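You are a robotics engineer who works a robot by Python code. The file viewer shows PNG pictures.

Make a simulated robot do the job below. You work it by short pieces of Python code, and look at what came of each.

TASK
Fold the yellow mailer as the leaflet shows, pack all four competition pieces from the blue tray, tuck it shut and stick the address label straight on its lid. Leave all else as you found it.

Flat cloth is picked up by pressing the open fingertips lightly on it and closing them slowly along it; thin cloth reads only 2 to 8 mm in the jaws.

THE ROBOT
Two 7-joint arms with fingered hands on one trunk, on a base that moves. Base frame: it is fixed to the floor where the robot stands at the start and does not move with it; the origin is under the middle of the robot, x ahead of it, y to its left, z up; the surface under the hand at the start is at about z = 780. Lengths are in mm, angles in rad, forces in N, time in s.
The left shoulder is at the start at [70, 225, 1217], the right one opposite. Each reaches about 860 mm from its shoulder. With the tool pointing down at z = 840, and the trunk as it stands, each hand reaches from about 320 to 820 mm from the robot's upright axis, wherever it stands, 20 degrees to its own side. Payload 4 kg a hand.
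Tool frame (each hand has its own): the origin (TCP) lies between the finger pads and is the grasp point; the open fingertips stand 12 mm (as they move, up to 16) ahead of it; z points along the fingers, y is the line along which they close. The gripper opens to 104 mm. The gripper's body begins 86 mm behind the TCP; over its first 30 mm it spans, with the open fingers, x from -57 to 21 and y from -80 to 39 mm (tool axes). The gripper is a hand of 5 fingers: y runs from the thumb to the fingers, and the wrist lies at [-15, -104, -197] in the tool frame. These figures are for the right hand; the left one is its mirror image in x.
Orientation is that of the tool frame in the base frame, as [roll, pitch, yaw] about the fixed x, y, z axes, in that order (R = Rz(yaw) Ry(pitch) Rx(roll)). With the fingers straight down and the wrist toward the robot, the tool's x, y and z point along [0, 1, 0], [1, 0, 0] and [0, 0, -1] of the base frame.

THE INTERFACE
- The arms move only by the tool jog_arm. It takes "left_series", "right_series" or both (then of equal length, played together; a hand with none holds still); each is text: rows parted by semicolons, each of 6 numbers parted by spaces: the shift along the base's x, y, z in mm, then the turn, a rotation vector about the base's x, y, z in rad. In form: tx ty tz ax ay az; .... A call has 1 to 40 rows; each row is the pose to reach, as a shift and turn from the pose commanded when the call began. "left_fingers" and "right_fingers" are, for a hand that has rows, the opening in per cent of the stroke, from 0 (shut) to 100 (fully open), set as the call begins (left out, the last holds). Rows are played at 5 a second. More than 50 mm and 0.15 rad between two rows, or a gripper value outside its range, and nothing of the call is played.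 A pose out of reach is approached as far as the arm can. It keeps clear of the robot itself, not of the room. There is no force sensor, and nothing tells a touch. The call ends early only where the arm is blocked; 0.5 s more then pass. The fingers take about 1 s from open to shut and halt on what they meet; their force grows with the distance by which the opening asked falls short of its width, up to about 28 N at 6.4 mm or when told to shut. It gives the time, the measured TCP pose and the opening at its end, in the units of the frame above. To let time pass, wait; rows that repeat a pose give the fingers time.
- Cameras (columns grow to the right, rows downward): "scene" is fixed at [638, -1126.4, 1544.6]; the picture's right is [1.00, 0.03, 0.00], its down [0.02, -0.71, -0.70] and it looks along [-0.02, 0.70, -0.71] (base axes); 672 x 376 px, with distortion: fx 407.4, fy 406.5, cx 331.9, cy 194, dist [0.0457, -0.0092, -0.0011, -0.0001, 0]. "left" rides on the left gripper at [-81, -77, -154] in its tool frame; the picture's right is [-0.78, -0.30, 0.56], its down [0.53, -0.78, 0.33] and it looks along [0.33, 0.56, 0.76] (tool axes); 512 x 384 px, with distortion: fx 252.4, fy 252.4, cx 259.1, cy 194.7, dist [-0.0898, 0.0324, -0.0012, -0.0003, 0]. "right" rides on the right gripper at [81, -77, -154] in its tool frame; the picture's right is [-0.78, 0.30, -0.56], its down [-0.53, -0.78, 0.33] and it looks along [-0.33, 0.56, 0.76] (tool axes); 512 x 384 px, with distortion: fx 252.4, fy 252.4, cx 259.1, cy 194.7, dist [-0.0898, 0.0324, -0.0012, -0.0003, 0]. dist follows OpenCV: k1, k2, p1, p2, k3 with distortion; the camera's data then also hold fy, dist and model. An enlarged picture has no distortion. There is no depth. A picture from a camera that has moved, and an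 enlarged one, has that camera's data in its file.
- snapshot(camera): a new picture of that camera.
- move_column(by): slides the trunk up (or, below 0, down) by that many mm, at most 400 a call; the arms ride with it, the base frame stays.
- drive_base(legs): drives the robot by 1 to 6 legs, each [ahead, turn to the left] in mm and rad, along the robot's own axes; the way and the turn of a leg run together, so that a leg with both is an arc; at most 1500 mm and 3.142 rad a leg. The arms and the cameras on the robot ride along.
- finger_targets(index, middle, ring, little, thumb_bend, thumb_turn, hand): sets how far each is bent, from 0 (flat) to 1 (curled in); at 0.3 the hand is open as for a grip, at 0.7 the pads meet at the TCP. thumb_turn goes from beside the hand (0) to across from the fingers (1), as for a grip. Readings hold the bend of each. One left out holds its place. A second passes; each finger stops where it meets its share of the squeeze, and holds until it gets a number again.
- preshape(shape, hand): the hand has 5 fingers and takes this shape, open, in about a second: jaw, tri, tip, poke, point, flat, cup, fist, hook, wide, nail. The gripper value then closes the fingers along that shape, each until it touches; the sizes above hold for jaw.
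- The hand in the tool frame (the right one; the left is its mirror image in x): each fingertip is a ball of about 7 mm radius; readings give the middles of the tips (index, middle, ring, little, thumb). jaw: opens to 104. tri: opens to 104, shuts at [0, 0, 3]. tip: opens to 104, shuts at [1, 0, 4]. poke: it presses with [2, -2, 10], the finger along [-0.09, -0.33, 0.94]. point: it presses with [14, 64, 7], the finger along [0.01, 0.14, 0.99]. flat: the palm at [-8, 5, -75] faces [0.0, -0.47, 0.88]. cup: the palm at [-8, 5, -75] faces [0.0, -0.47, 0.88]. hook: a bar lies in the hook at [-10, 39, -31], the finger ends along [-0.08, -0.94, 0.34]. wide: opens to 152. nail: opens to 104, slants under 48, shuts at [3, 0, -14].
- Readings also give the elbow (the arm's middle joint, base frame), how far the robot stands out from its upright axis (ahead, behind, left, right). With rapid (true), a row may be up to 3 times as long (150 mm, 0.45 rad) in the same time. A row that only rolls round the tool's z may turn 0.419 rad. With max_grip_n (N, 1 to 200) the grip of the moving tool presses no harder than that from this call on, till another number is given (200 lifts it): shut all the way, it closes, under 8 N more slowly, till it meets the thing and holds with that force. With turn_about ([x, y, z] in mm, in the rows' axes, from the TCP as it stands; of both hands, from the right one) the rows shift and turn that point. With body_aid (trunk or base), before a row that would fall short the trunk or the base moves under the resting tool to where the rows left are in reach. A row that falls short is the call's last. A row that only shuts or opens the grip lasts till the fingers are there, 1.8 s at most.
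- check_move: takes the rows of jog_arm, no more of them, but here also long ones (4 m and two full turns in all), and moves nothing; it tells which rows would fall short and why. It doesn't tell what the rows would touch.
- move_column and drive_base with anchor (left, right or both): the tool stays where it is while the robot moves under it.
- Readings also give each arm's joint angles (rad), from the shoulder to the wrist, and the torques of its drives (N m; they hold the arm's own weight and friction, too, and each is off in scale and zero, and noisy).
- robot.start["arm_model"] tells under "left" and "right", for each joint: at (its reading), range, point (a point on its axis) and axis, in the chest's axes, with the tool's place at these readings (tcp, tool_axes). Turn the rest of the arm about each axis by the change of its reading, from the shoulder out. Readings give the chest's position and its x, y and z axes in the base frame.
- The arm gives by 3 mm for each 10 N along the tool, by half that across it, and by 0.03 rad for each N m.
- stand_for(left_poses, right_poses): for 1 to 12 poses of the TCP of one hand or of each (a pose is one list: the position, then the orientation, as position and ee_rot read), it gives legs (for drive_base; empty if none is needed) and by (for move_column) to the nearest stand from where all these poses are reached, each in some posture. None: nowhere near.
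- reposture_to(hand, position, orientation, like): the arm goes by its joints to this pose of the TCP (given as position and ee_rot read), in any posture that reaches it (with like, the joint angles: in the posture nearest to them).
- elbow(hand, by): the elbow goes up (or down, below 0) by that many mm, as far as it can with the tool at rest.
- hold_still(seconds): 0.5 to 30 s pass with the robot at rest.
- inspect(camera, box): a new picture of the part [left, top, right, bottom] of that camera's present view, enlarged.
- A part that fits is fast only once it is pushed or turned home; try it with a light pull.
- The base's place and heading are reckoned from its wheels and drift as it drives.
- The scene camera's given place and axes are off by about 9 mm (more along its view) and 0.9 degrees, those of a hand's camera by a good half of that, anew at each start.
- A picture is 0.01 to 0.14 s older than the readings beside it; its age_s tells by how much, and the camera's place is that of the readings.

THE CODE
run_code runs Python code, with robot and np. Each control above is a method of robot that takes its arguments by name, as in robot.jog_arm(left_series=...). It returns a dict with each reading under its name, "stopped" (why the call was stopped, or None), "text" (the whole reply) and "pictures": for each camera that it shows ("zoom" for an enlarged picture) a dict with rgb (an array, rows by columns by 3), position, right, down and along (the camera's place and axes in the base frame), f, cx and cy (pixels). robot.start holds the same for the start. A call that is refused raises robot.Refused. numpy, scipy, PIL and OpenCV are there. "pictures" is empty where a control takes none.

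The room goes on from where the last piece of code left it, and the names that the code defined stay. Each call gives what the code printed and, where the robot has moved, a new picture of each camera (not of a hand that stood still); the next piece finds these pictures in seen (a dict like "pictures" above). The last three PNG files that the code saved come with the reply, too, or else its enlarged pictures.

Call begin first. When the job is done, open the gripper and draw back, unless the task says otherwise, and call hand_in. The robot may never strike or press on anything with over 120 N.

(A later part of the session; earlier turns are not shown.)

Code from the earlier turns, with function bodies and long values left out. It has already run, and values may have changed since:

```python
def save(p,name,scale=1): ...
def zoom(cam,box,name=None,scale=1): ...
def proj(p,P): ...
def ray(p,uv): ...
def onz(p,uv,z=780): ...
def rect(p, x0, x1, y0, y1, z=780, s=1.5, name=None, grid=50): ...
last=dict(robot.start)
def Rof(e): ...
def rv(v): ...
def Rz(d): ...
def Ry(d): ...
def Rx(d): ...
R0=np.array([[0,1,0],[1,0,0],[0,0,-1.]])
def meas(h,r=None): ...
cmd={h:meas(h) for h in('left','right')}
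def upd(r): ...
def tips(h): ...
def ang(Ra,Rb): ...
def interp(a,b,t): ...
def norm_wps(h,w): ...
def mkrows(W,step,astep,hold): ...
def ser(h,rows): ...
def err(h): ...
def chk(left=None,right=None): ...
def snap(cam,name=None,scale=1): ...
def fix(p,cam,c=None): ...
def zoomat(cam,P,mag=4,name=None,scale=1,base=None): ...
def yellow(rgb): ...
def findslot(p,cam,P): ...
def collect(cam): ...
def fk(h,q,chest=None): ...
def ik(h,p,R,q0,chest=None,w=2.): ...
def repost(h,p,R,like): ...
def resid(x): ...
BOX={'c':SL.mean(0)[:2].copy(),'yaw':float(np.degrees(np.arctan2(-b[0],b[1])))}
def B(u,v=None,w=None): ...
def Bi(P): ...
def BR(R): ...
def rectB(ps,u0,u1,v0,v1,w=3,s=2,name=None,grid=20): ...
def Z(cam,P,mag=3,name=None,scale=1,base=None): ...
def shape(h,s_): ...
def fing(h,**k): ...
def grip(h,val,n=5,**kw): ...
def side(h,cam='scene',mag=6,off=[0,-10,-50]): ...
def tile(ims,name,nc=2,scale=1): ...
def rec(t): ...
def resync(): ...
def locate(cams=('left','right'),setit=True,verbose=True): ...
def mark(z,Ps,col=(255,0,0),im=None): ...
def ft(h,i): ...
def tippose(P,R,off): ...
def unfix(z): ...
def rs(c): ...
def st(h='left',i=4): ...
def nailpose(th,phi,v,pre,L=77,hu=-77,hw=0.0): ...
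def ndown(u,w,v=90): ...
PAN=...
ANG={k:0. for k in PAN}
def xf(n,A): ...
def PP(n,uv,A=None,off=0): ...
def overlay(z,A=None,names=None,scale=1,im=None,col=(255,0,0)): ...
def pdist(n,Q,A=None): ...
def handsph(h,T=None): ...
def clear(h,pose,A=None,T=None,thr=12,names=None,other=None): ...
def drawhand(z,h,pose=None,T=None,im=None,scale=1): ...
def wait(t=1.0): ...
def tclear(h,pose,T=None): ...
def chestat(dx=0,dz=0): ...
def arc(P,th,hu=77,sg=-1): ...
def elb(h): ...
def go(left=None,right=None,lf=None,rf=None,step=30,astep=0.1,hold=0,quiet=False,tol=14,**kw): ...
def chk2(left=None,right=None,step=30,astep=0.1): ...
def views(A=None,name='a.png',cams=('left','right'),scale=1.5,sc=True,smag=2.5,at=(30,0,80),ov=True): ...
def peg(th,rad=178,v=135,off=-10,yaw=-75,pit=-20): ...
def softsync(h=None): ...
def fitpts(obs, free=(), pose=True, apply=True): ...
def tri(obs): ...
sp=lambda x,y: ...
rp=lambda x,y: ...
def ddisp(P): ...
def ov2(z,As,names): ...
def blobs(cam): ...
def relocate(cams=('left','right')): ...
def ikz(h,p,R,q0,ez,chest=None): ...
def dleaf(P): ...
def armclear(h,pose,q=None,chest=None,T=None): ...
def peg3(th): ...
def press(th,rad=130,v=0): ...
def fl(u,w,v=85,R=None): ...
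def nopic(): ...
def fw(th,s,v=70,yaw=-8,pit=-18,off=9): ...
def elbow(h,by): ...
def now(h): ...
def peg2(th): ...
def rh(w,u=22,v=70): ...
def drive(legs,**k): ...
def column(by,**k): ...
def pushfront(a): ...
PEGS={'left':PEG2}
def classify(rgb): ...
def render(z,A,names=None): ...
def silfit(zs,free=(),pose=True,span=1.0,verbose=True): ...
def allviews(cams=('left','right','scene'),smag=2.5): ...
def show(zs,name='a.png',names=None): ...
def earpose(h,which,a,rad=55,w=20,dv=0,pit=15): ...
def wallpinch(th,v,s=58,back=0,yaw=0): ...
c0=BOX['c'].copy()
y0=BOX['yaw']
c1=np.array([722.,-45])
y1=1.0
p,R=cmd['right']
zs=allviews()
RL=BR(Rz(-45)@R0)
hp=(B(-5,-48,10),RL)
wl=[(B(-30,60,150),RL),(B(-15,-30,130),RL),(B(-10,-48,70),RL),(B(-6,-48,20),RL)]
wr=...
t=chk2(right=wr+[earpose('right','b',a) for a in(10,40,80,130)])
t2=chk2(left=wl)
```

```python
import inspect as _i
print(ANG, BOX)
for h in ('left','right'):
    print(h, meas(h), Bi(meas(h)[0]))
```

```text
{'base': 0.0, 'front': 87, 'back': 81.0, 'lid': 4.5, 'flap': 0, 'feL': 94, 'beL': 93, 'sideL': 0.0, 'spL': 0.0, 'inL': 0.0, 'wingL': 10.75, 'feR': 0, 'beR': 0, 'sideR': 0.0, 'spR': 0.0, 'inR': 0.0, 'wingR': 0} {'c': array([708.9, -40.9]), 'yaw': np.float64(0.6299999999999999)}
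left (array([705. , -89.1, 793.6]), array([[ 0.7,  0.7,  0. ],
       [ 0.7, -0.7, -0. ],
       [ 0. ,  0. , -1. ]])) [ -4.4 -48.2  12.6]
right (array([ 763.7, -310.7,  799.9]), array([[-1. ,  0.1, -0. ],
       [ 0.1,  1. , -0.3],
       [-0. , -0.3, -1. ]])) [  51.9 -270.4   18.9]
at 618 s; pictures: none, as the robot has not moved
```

```python
print(PAN)
for a in (52,64,76,84):
    print(a, clear('right',earpose('right','b',a),A={'beR':a},T=PEGS['right'],other=(meas('left'),None)), '|', armclear('right',earpose('right','b',a)))
print(chk2(right=[earpose('right','b',a) for a in (52,64,76,84)]))
zs=allviews(); show(zs)
```

```text
{'base': (None, None, None, [(-77, -121), (77, -121), (77, 121), (-77, 121)]), 'front': ('base', (-77, 0), (0, 1), [(-77, -119), (-77, 119), (-154, 119), (-154, 11), (-143, 0), (-154, -11), (-154, -119)]), 'back': ('base', (77, 0), (0, -1), [(77, -119), (155, -119), (155, 119), (77, 119)]), 'lid': ('back', (155, 0), (0, -1), [(155, -111), (305, -111), (305, 111), (155, 111)]), 'flap': ('lid', (305, 0), (0, -1), [(305, -105), (362, -105), (373, -99), (378, -86), (378, 86), (373, 99), (362, 105), (305, 105)]), 'feL': ('front', (0, 119), (1, 0), [(-79, 119), (-79, 186), (-83, 190), (-136, 190), (-149, 165), (-152, 119)]), 'beL': ('back', (0, 119), (1, 0), [(80, 119), (80, 186), (84, 190), (136, 190), (149, 165), (153, 119)]), 'sideL': ('base', (0, 121), (1, 0), [(-78, 121), (78, 121), (78, 200), (-78, 200)]), 'spL': ('sideL', (0, 200), (1, 0), [(-74, 200), (74, 200), (74, 206), (-74, 206)]), 'inL': ('spL', (0, 206), (1, 0), [(-74, 206), (74, 206), (71, 282), (55, 282), (53, 285), (28, 285), (26, 282), (-26, 282), (-28, 285), (-53, 285), (-55, 282), (-71, 282)]), 'wingL': ('lid', (0, 111), (1, 0), [(157, 111), (160, 125), (172, 143), (192, 161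), (220, 179), (276, 179), (299, 111)]), 'feR': ('front', (0, -119), (-1, 0), [(-79, -119), (-79, -186), (-83, -190), (-136, -190), (-149, -165), (-152, -119)]), 'beR': ('back', (0, -119), (-1, 0), [(80, -119), (80, -186), (84, -190), (136, -190), (149, -165), (153, -119)]), 'sideR': ('base', (0, -121), (-1, 0), [(-78, -121), (78, -121), (78, -200), (-78, -200)]), 'spR': ('sideR', (0, -200), (-1, 0), [(-74, -200), (74, -200), (74, -206), (-74, -206)]), 'inR': ('spR', (0, -206), (-1, 0), [(-74, -206), (74, -206), (71, -282), (55, -282), (53, -285), (28, -285), (26, -282), (-26, -282), (-28, -285), (-53, -285), (-55, -282), (-71, -282)]), 'wingR': ('lid', (0, -111), (-1, 0), [(157, -111), (160, -125), (172, -143), (192, -161), (220, -179), (276, -179), (299, -111)])}
52 beR:index1 -1- | sideR:index2 10+ | ik 0 q4 1.20 q6 -1.13 elbow [ 504. -506. 1091.] disp: hand 147 fore 194 leaf 114
64 beR:index1 -0- | sideR:index2 10+ | ik 0 q4 1.32 q6 -1.08 elbow [ 495. -518. 1090.] disp: hand 132 fore 185 leaf 136
76 beR:index2 -0- | sideR:index2 10+ | HAND index2-index2 33 | ik 0 q4 1.42 q6 -1.05 elbow [ 488. -525. 1088.] disp: hand 122 fore 175 leaf 159
84 beR:index2 -0- | sideR:index2 10+ | HAND index2-index2 27 | ik 0 q4 1.47 q6 -1.03 elbow [ 485. -528. 1086.] disp: hand 118 fore 167 leaf 174
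every row is in reach
at 621 s; pictures: scene, left, a.png, s_a.png
```

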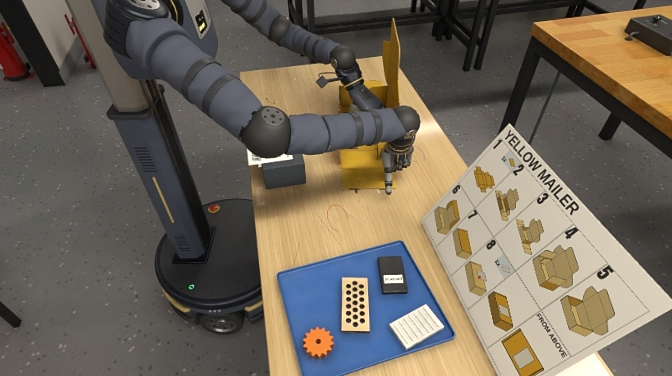

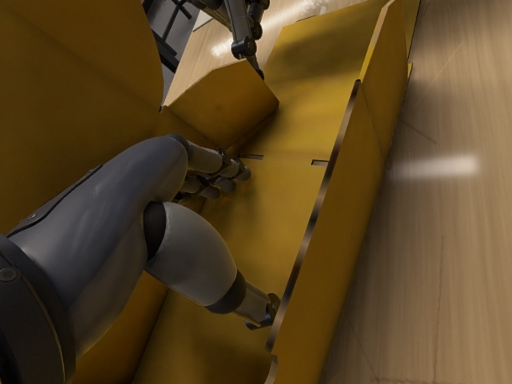

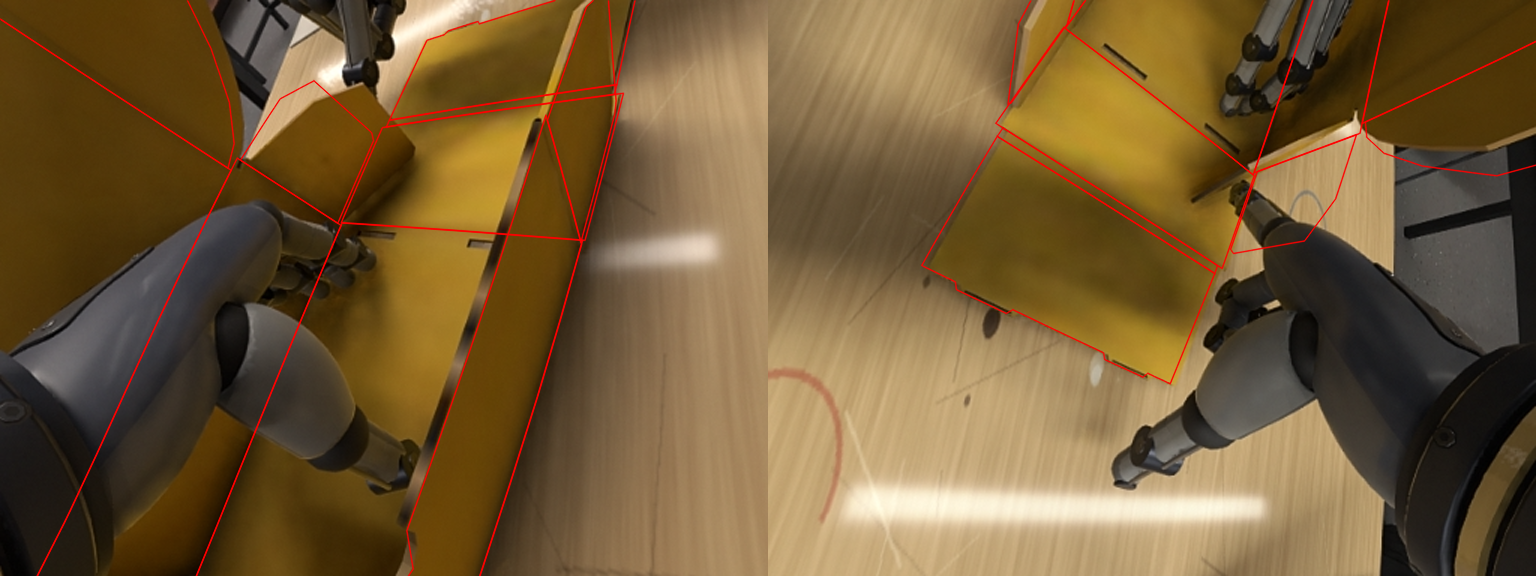

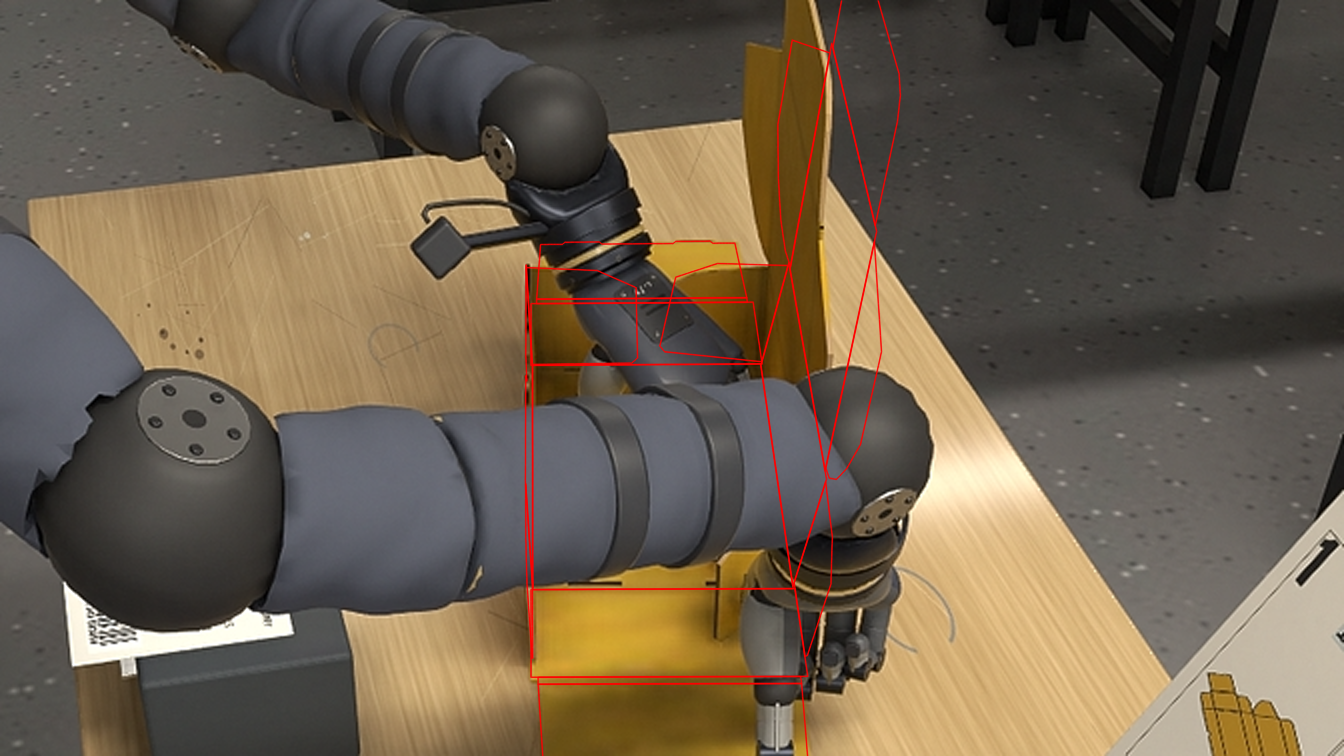

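```python
go(right=[earpose('right','b',a) for a in (52,64,76,84)],step=8,hold=2)
zs=allviews(('left','right'))
ANG['beR']=84
show(zs)
go(right=[earpose('right','b',a) for a in (70,55,45,35)],step=12,hold=1)
zs=allviews(('left','right')); silfit(zs,['beR','back'],span=2); show(zs,'b.png')
```

```text
right B [   1.5 -234.6   19.9] err [-1.4  0.1  1.1] [ 0.1 -0.4  0.2] w 143.9 elbow [487.1, -532.2, 1092.0]
right B [  57.6 -271.8   18.8] err [-0.3  0.9  0. ] [ 0.2 -0.1 -0.2] w 143.9 elbow [508.4, -500.1, 1092.6]
silfit [710.4 -40.2] 0.63 {'beR': 56.3, 'back': 87.0} cost 4696 -> 2184
at 629 s; pictures: scene, right, left, a.png, b.png
```

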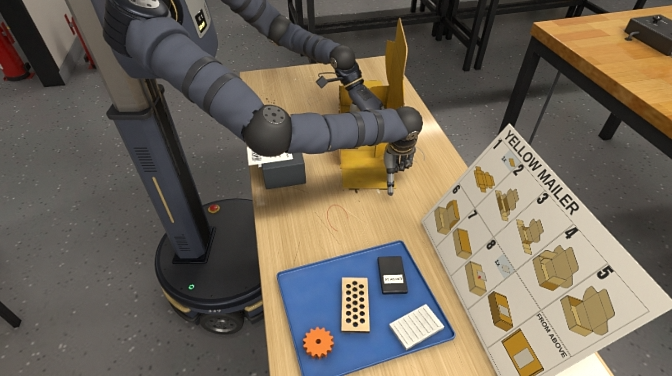

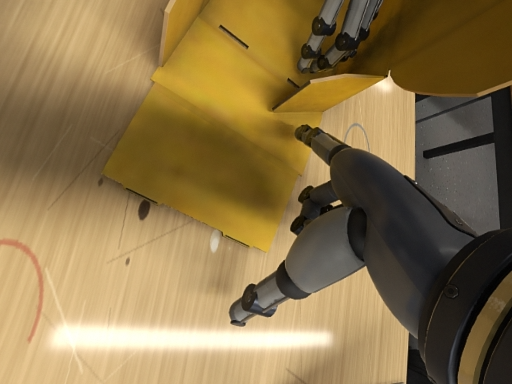

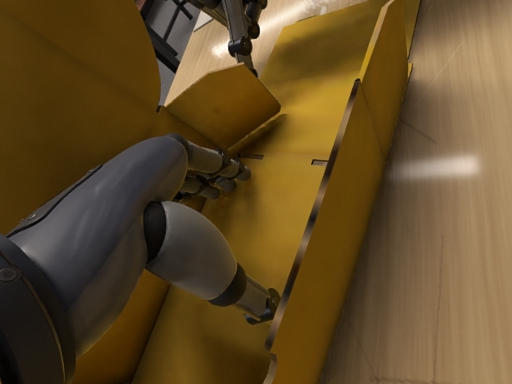

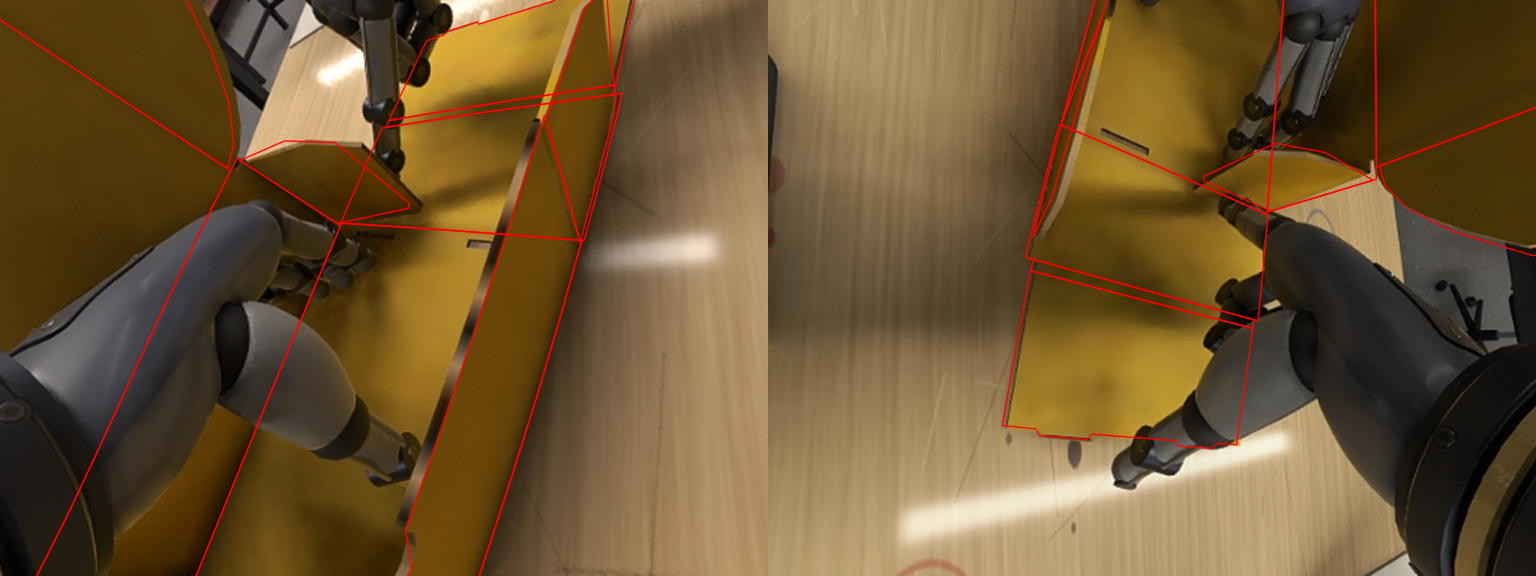

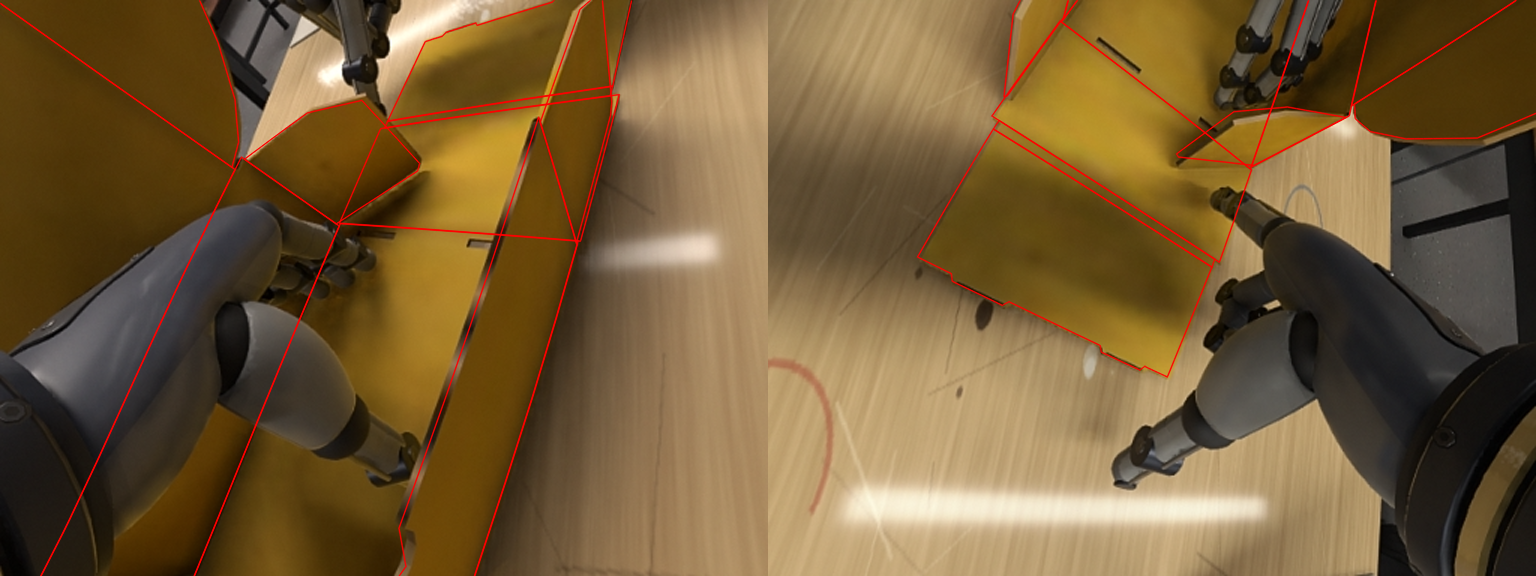

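```python
RL=BR(Rz(-45)@R0)
print(clear('left',(B(-4,2,6),RL)), '|', clear('left',(B(-5,-48,22),RL)))
for a in (50,80,104,124,132):
    print(a, clear('right',earpose('right','b',a),A={'beR':a},T=PEGS['right'],other=((B(-4,2,6),RL),None)), '|', clear('left',(B(-4,2,6),RL),A={'beR':a+3},names=['beR']))
go(left=[(B(-6,-48,22),RL),(B(-4,2,22),RL),(B(-4,2,6),RL)],step=12,hold=2)
go(right=[earpose('right','b',a) for a in (50,65,80,92,104,114,124,132)],step=8,hold=3)
zs=allviews(('left','right')); ANG['beR']=132; show(zs)
go(right=[earpose('right','b',a) for a in (118,100,80)]+[earpose('right','b',75,dv=30,w=30)],step=12,hold=1)
ANG['beR']=93
zs=allviews(('left','right')); silfit(zs,['beR','back'],span=2); show(zs,'b.png')
```

```text
base:middle2 -8+ | back:little2 2+ | table:middle2 -4 | base:middle2 8+ | back:little2 4+ | table:middle2 12
50 beR:index2 1- | sideR:index2 10+ | table:middle2 -4
80 beR:index2 0- | sideR:index2 10+ | table:middle2 -4
104 base:index2 10+ | beR:index2 -0- | sideR:index2 11+ | table:middle2 -4
124 base:index2 10+ | beR:index2 -1- | HAND index2-index2 39 | table:middle2 -4
132 base:index2 10+ | beR:index2 -1- | HAND index2-index2 33 | table:middle2 -4
left B [-4.3  3.4 11.2] err [-0.3  1.4  5.2] [-0.8 -1.2 -0.3] w 101.0 elbow [413.8, 260.1, 979.1]
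right B [  -9.6 -185.    19.4] err [-0.7 -1.1  0.6] [-0.1 -0.3  0.1] w 141.5 elbow [496.4, -509.3, 1081.9]
right B [  12.5 -273.4   29.2] err [0.1 0.9 0.4] [ 0.2 -0.3 -0.1] w 143.7 elbow [483.5, -540.1, 1098.1]
silfit [706.6 -40.9] 1.63 {'beR': 93.7, 'back': 81.7} cost 2762 -> 2004
at 641 s; pictures: scene, right, left, a.png, b.png
```

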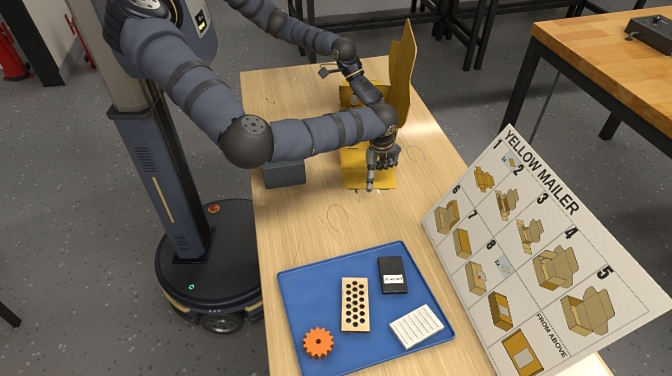

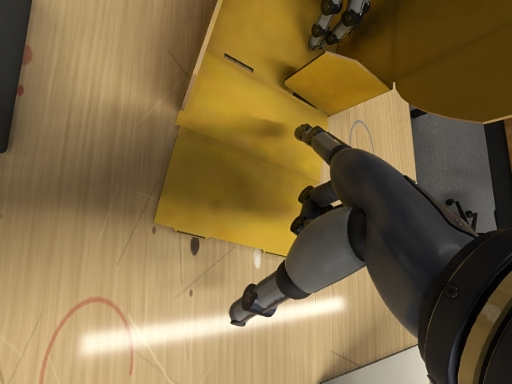

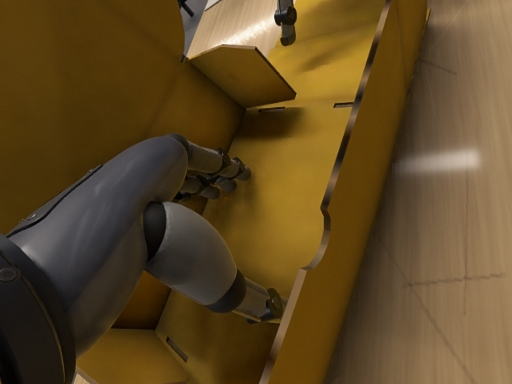

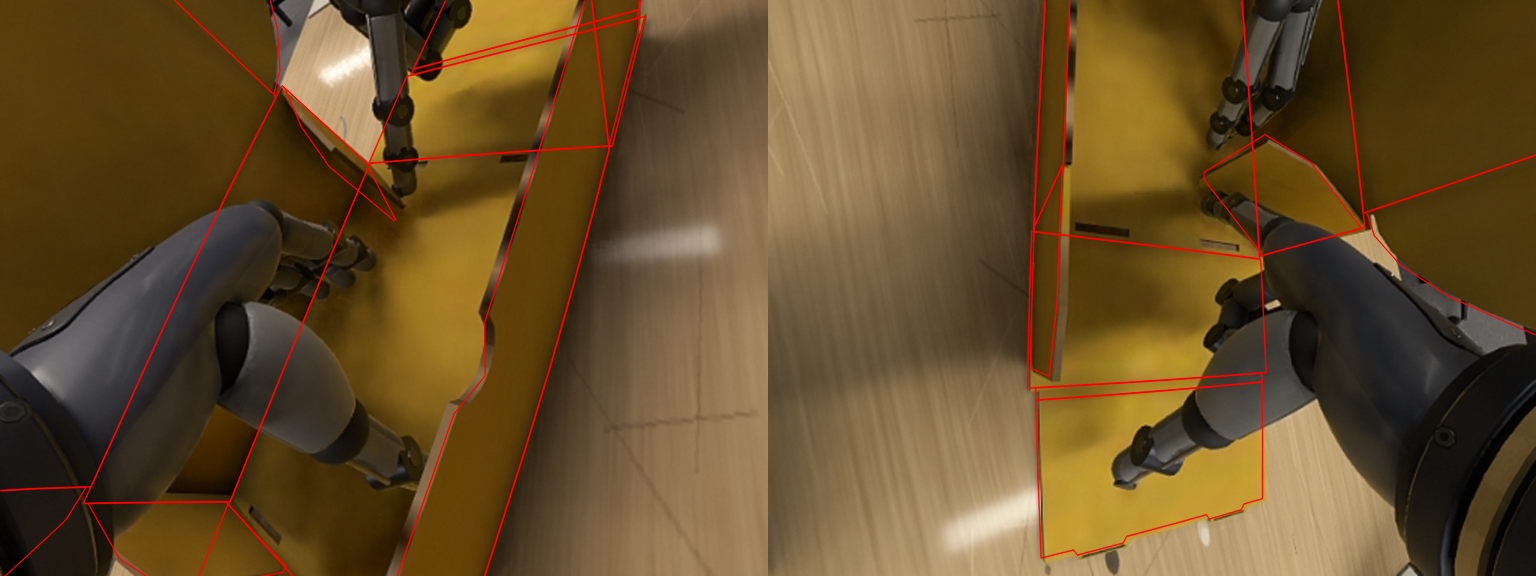

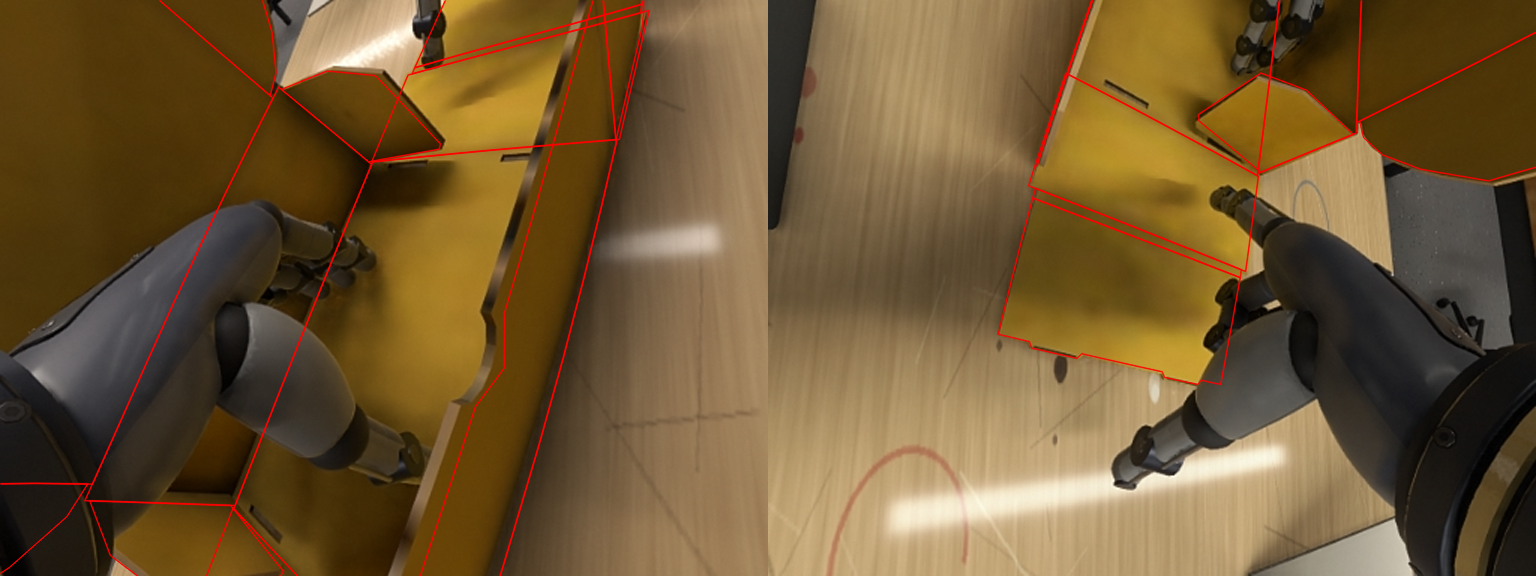

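```python
zs=allviews(); silfit(zs,['beR','back','front','lid'],span=1); show(zs)
RF2=BR(Ry(-8)@Rz(-85)@R0); RL=BR(Rz(-45)@R0)
pl=[(B(-4,2,25),RL),(B(-27,-10,25),BR(Ry(-4)@Rz(-65)@R0)),(B(-50,-20,25),RF2),(B(-50,-36,25),RF2),(B(-50,-36,6),RF2)]
for p in pl: print('L',clear('left',p))
print(chk2(left=pl))
pr=[earpose('right','b',75,dv=95,w=100),earpose('right','f',-15,dv=70,w=100),earpose('right','f',-15,dv=30,w=30),earpose('right','f',-15)]+[earpose('right','f',a) for a in (5,22,40,52,64,74)]
for p in pr: print('R',clear('right',p,T=PEGS['right'],other=(pl[-1],None)),armclear('right',p,T=PEGS['right']))
print(chk2(right=pr))
```

```text
silfit [709.2 -40.5] 0.63 {'beR': 93.4, 'back': 83.2, 'front': 105.0, 'lid': 1.1} cost 4848 -> 3604
L base:middle2 11+ | front:thumb0 2+ | back:little2 6+
L base:thumb2 11+ | front:thumb0 -9+
L base:index2 12+ | front:index0 -10+
L base:index2 12+ | front:index0 -10+
L base:index2 -7+ | front:thumb0 -14- | table:index2 -4
every row is in reach
R  ik 0 q4 1.47 q6 -1.19 elbow [ 456. -579. 1135.] disp: hand 193 fore 265 leaf 134
R  ik 0 q4 2.08 q6 -1.01 elbow [ 355. -642. 1165.] disp: hand 69 fore 217 leaf 250
R  ik 0 q4 2.01 q6 -0.91 elbow [ 385. -620. 1122.] disp: hand 46 fore 138 leaf 239
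R  ik 0 q4 2.00 q6 -0.94 elbow [ 400. -605. 1103.] disp: hand 30 fore 117 leaf 251
R feR:index2 -0- | sideR:index2 10+ ik 0 q4 1.93 q6 -0.94 elbow [ 408. -601. 1104.] disp: hand 46 fore 123 leaf 233
R feR:index1 -8- | sideR:index2 10+ ik 0 q4 1.86 q6 -0.95 elbow [ 420. -593. 1103.] disp: hand 62 fore 130 leaf 218
R feR:index0 -2+ | sideR:index2 10+ ik 0 q4 1.78 q6 -0.97 elbow [ 434. -582. 1100.] disp: hand 78 fore 138 leaf 208
R feR:index0 7+ | sideR:index2 10+ ik 0 q4 1.73 q6 -0.98 elbow [ 444. -574. 1098.] disp: hand 87 fore 143 leaf 205
R sideR:index2 10+ | HAND index2-middle1 36 ik 0 q4 1.69 q6 -0.99 elbow [ 454. -565. 1096.] disp: hand 96 fore 148 leaf 205
R sideR:index2 10+ | HAND index2-middle1 28 ik 0 q4 1.66 q6 -1.00 elbow [ 461. -557. 1094.] disp: hand 98 fore 150 leaf 205
every row is in reach
at 646 s; pictures: scene, a.png, s_a.png
```

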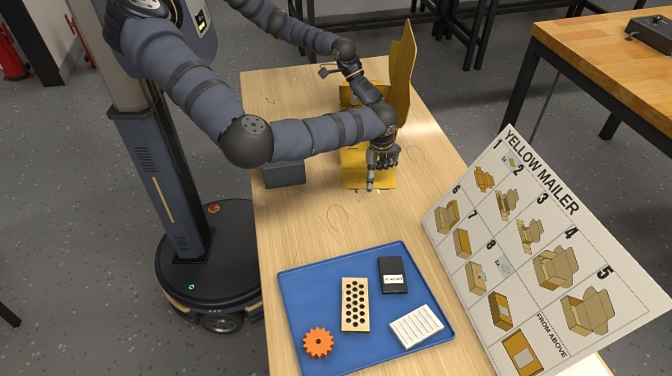

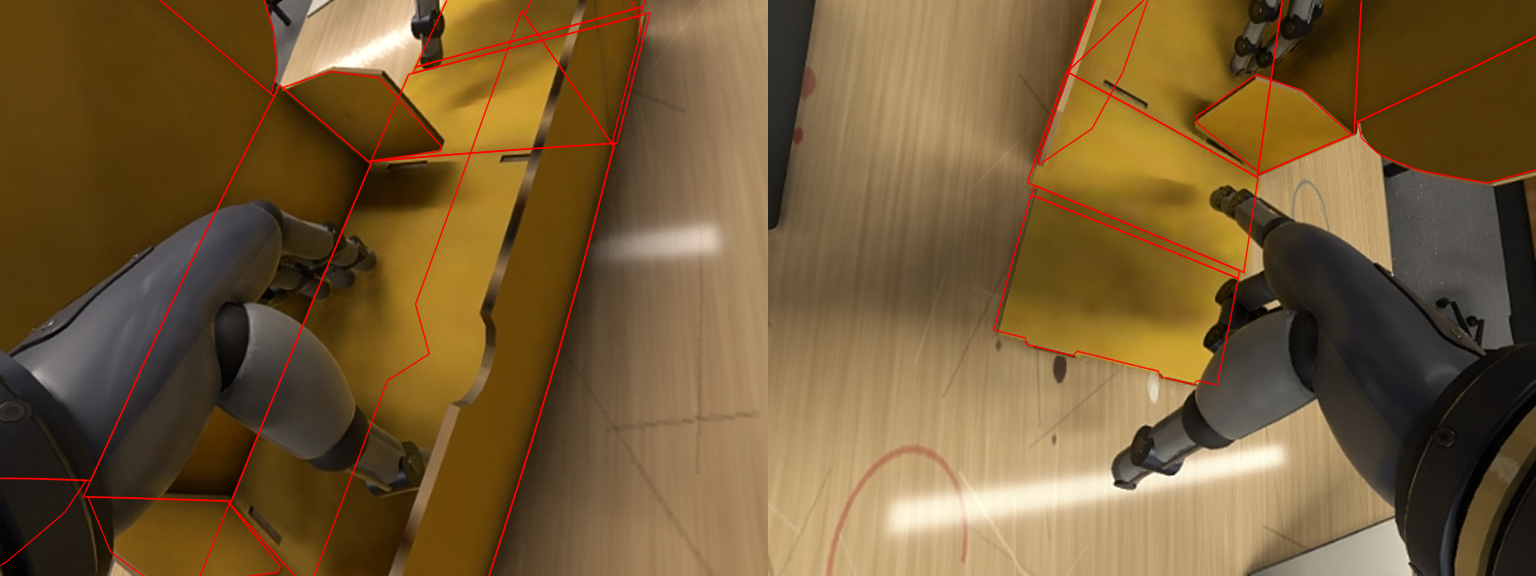

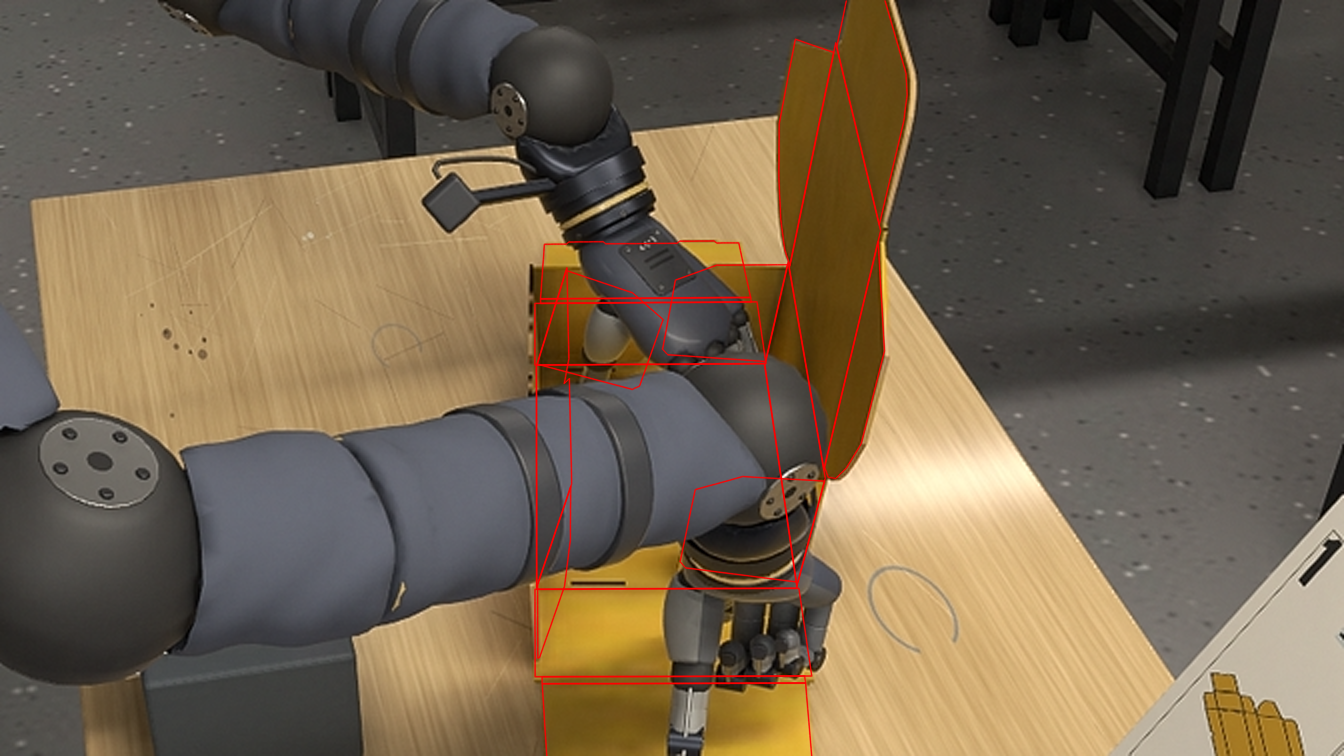

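```python
ANG['front']=87; BOX['c']=np.array([708.0,-40.6]); BOX['yaw']=0.7
RF2=BR(Ry(-8)@Rz(-85)@R0); RL=BR(Rz(-45)@R0)
pl=[(B(-4,2,25),RL),(B(-27,-10,25),BR(Ry(-4)@Rz(-65)@R0)),(B(-50,-20,25),RF2),(B(-50,-36,25),RF2),(B(-50,-36,6),RF2)]
for p in pl: print('L',clear('left',p))
go(right=[earpose('right','b',75,dv=95,w=100),earpose('right','f',-15,dv=70,w=100)],step=25)
go(left=pl,step=12,hold=2)
go(right=[earpose('right','f',-15,dv=30,w=30),earpose('right','f',-15)],step=12,hold=1)
print(now('right'))
zs=allviews(); show(zs)
```

```text
L base:middle2 11+ | back:little2 6+
L base:thumb2 11+
L base:index2 12+ | front:thumb0 4+
L base:index2 12+ | front:thumb0 4+
L base:index2 -7+ | front:thumb0 2+ | table:index2 -4
right B [-133.8 -336.3   99.7] err [-1.3  1.7  0.9] [-0.1 -0.3  0. ] w 143.7 elbow [356.0, -644.8, 1163.8]
left B [-49.4 -34.9  10.4] err [0.6 1.1 4.4] [-0.6 -0.3 -0.2] w 95.7 elbow [430.8, 263.2, 996.3]
right B [-133.4 -268.5   18.4] err [-0.9 -0.4 -0.4] [-0.2 -0.2  0. ] w 143.7 elbow [406.3, -607.0, 1113.4]
ik 0 q4 2.01 q6 -0.91 elbow [ 405. -607. 1112.] disp: hand 29 fore 116 leaf 253
at 658 s; pictures: scene, right, left, a.png, s_a.png
```

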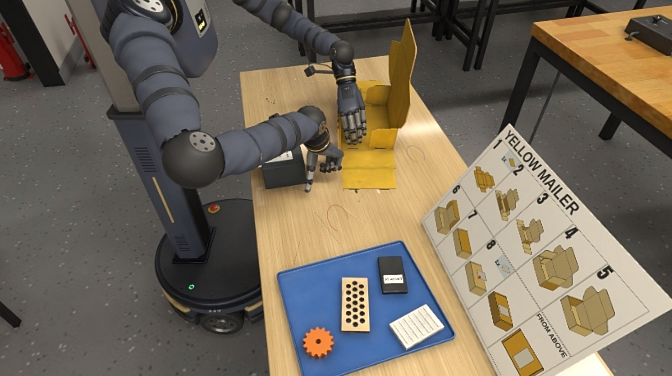

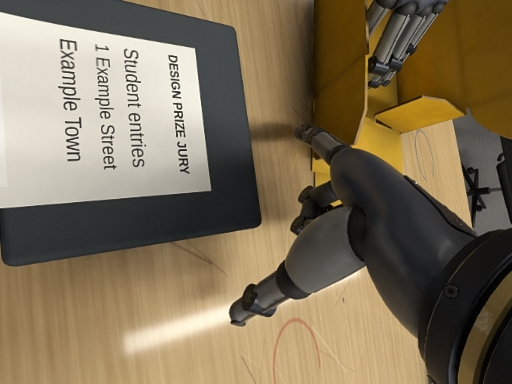

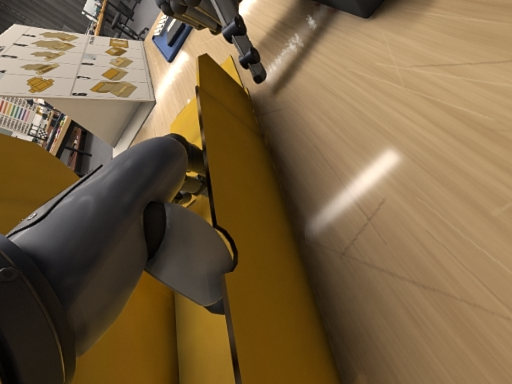

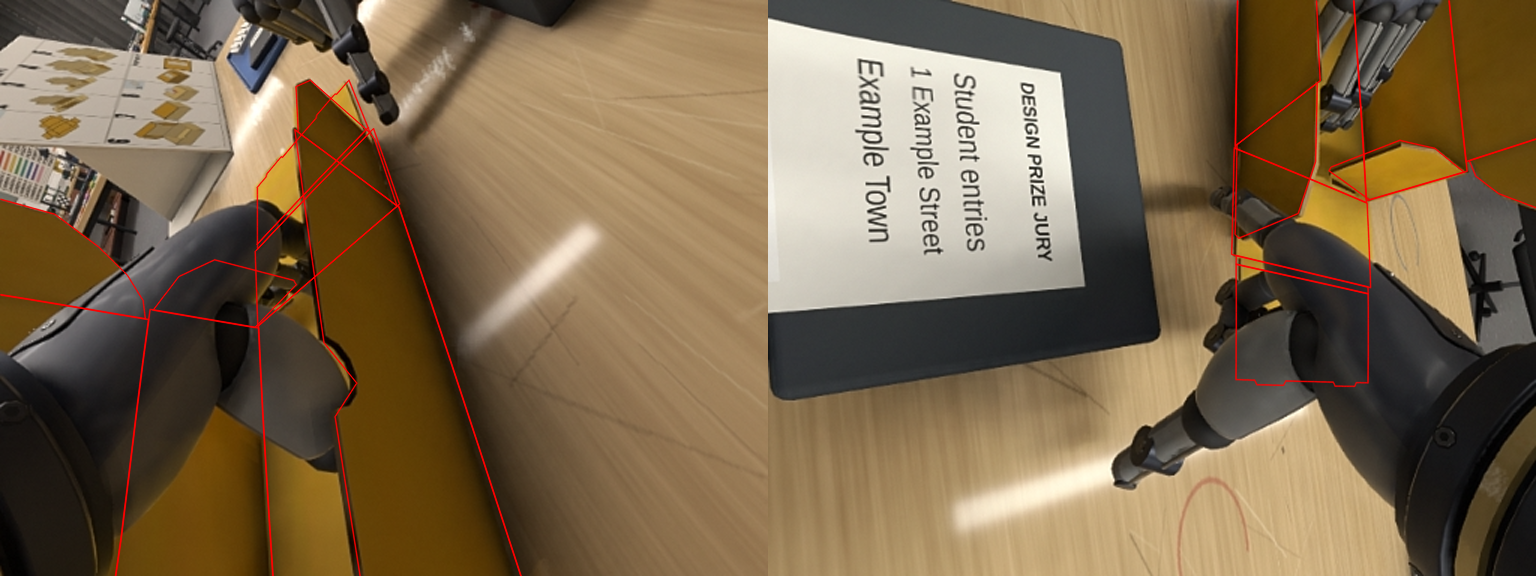

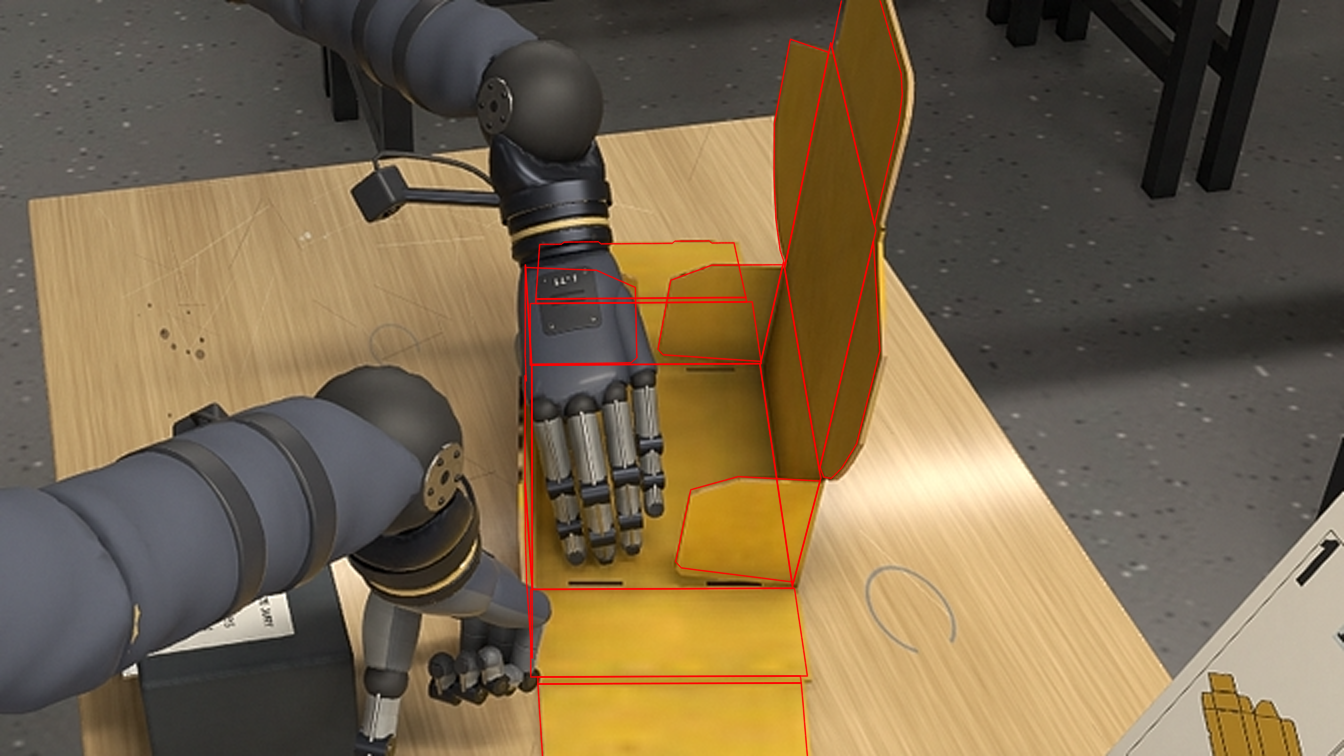

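```python
go(right=[earpose('right','f',a) for a in (5,22,40,52,64,74)],step=8,hold=2)
ANG['feR']=74
zs=allviews(('left','right')); show(zs)
go(right=[earpose('right','f',a) for a in (60,45,25)],step=12,hold=1)
ANG['feR']=45
zs=allviews(); silfit(zs,['feR'],span=1.5); show(zs,'b.png')
```

```text
right B [ -46.2 -243.4   19.1] err [-1.4  1.3  0.3] [-0.1 -0.1 -0.2] w 149.5 elbow [460.9, -555.9, 1098.1]
right B [ -90.9 -271.9   18.9] err [-1.2  0.4  0.1] [-0.2 -0.3  0.2] w 143.2 elbow [423.8, -592.4, 1102.8]
silfit [709.1 -40.6] 0.88 {'feR': 46.7} cost 3592 -> 3199
at 668 s; pictures: scene, right, left, a.png, b.png, s_b.png
```

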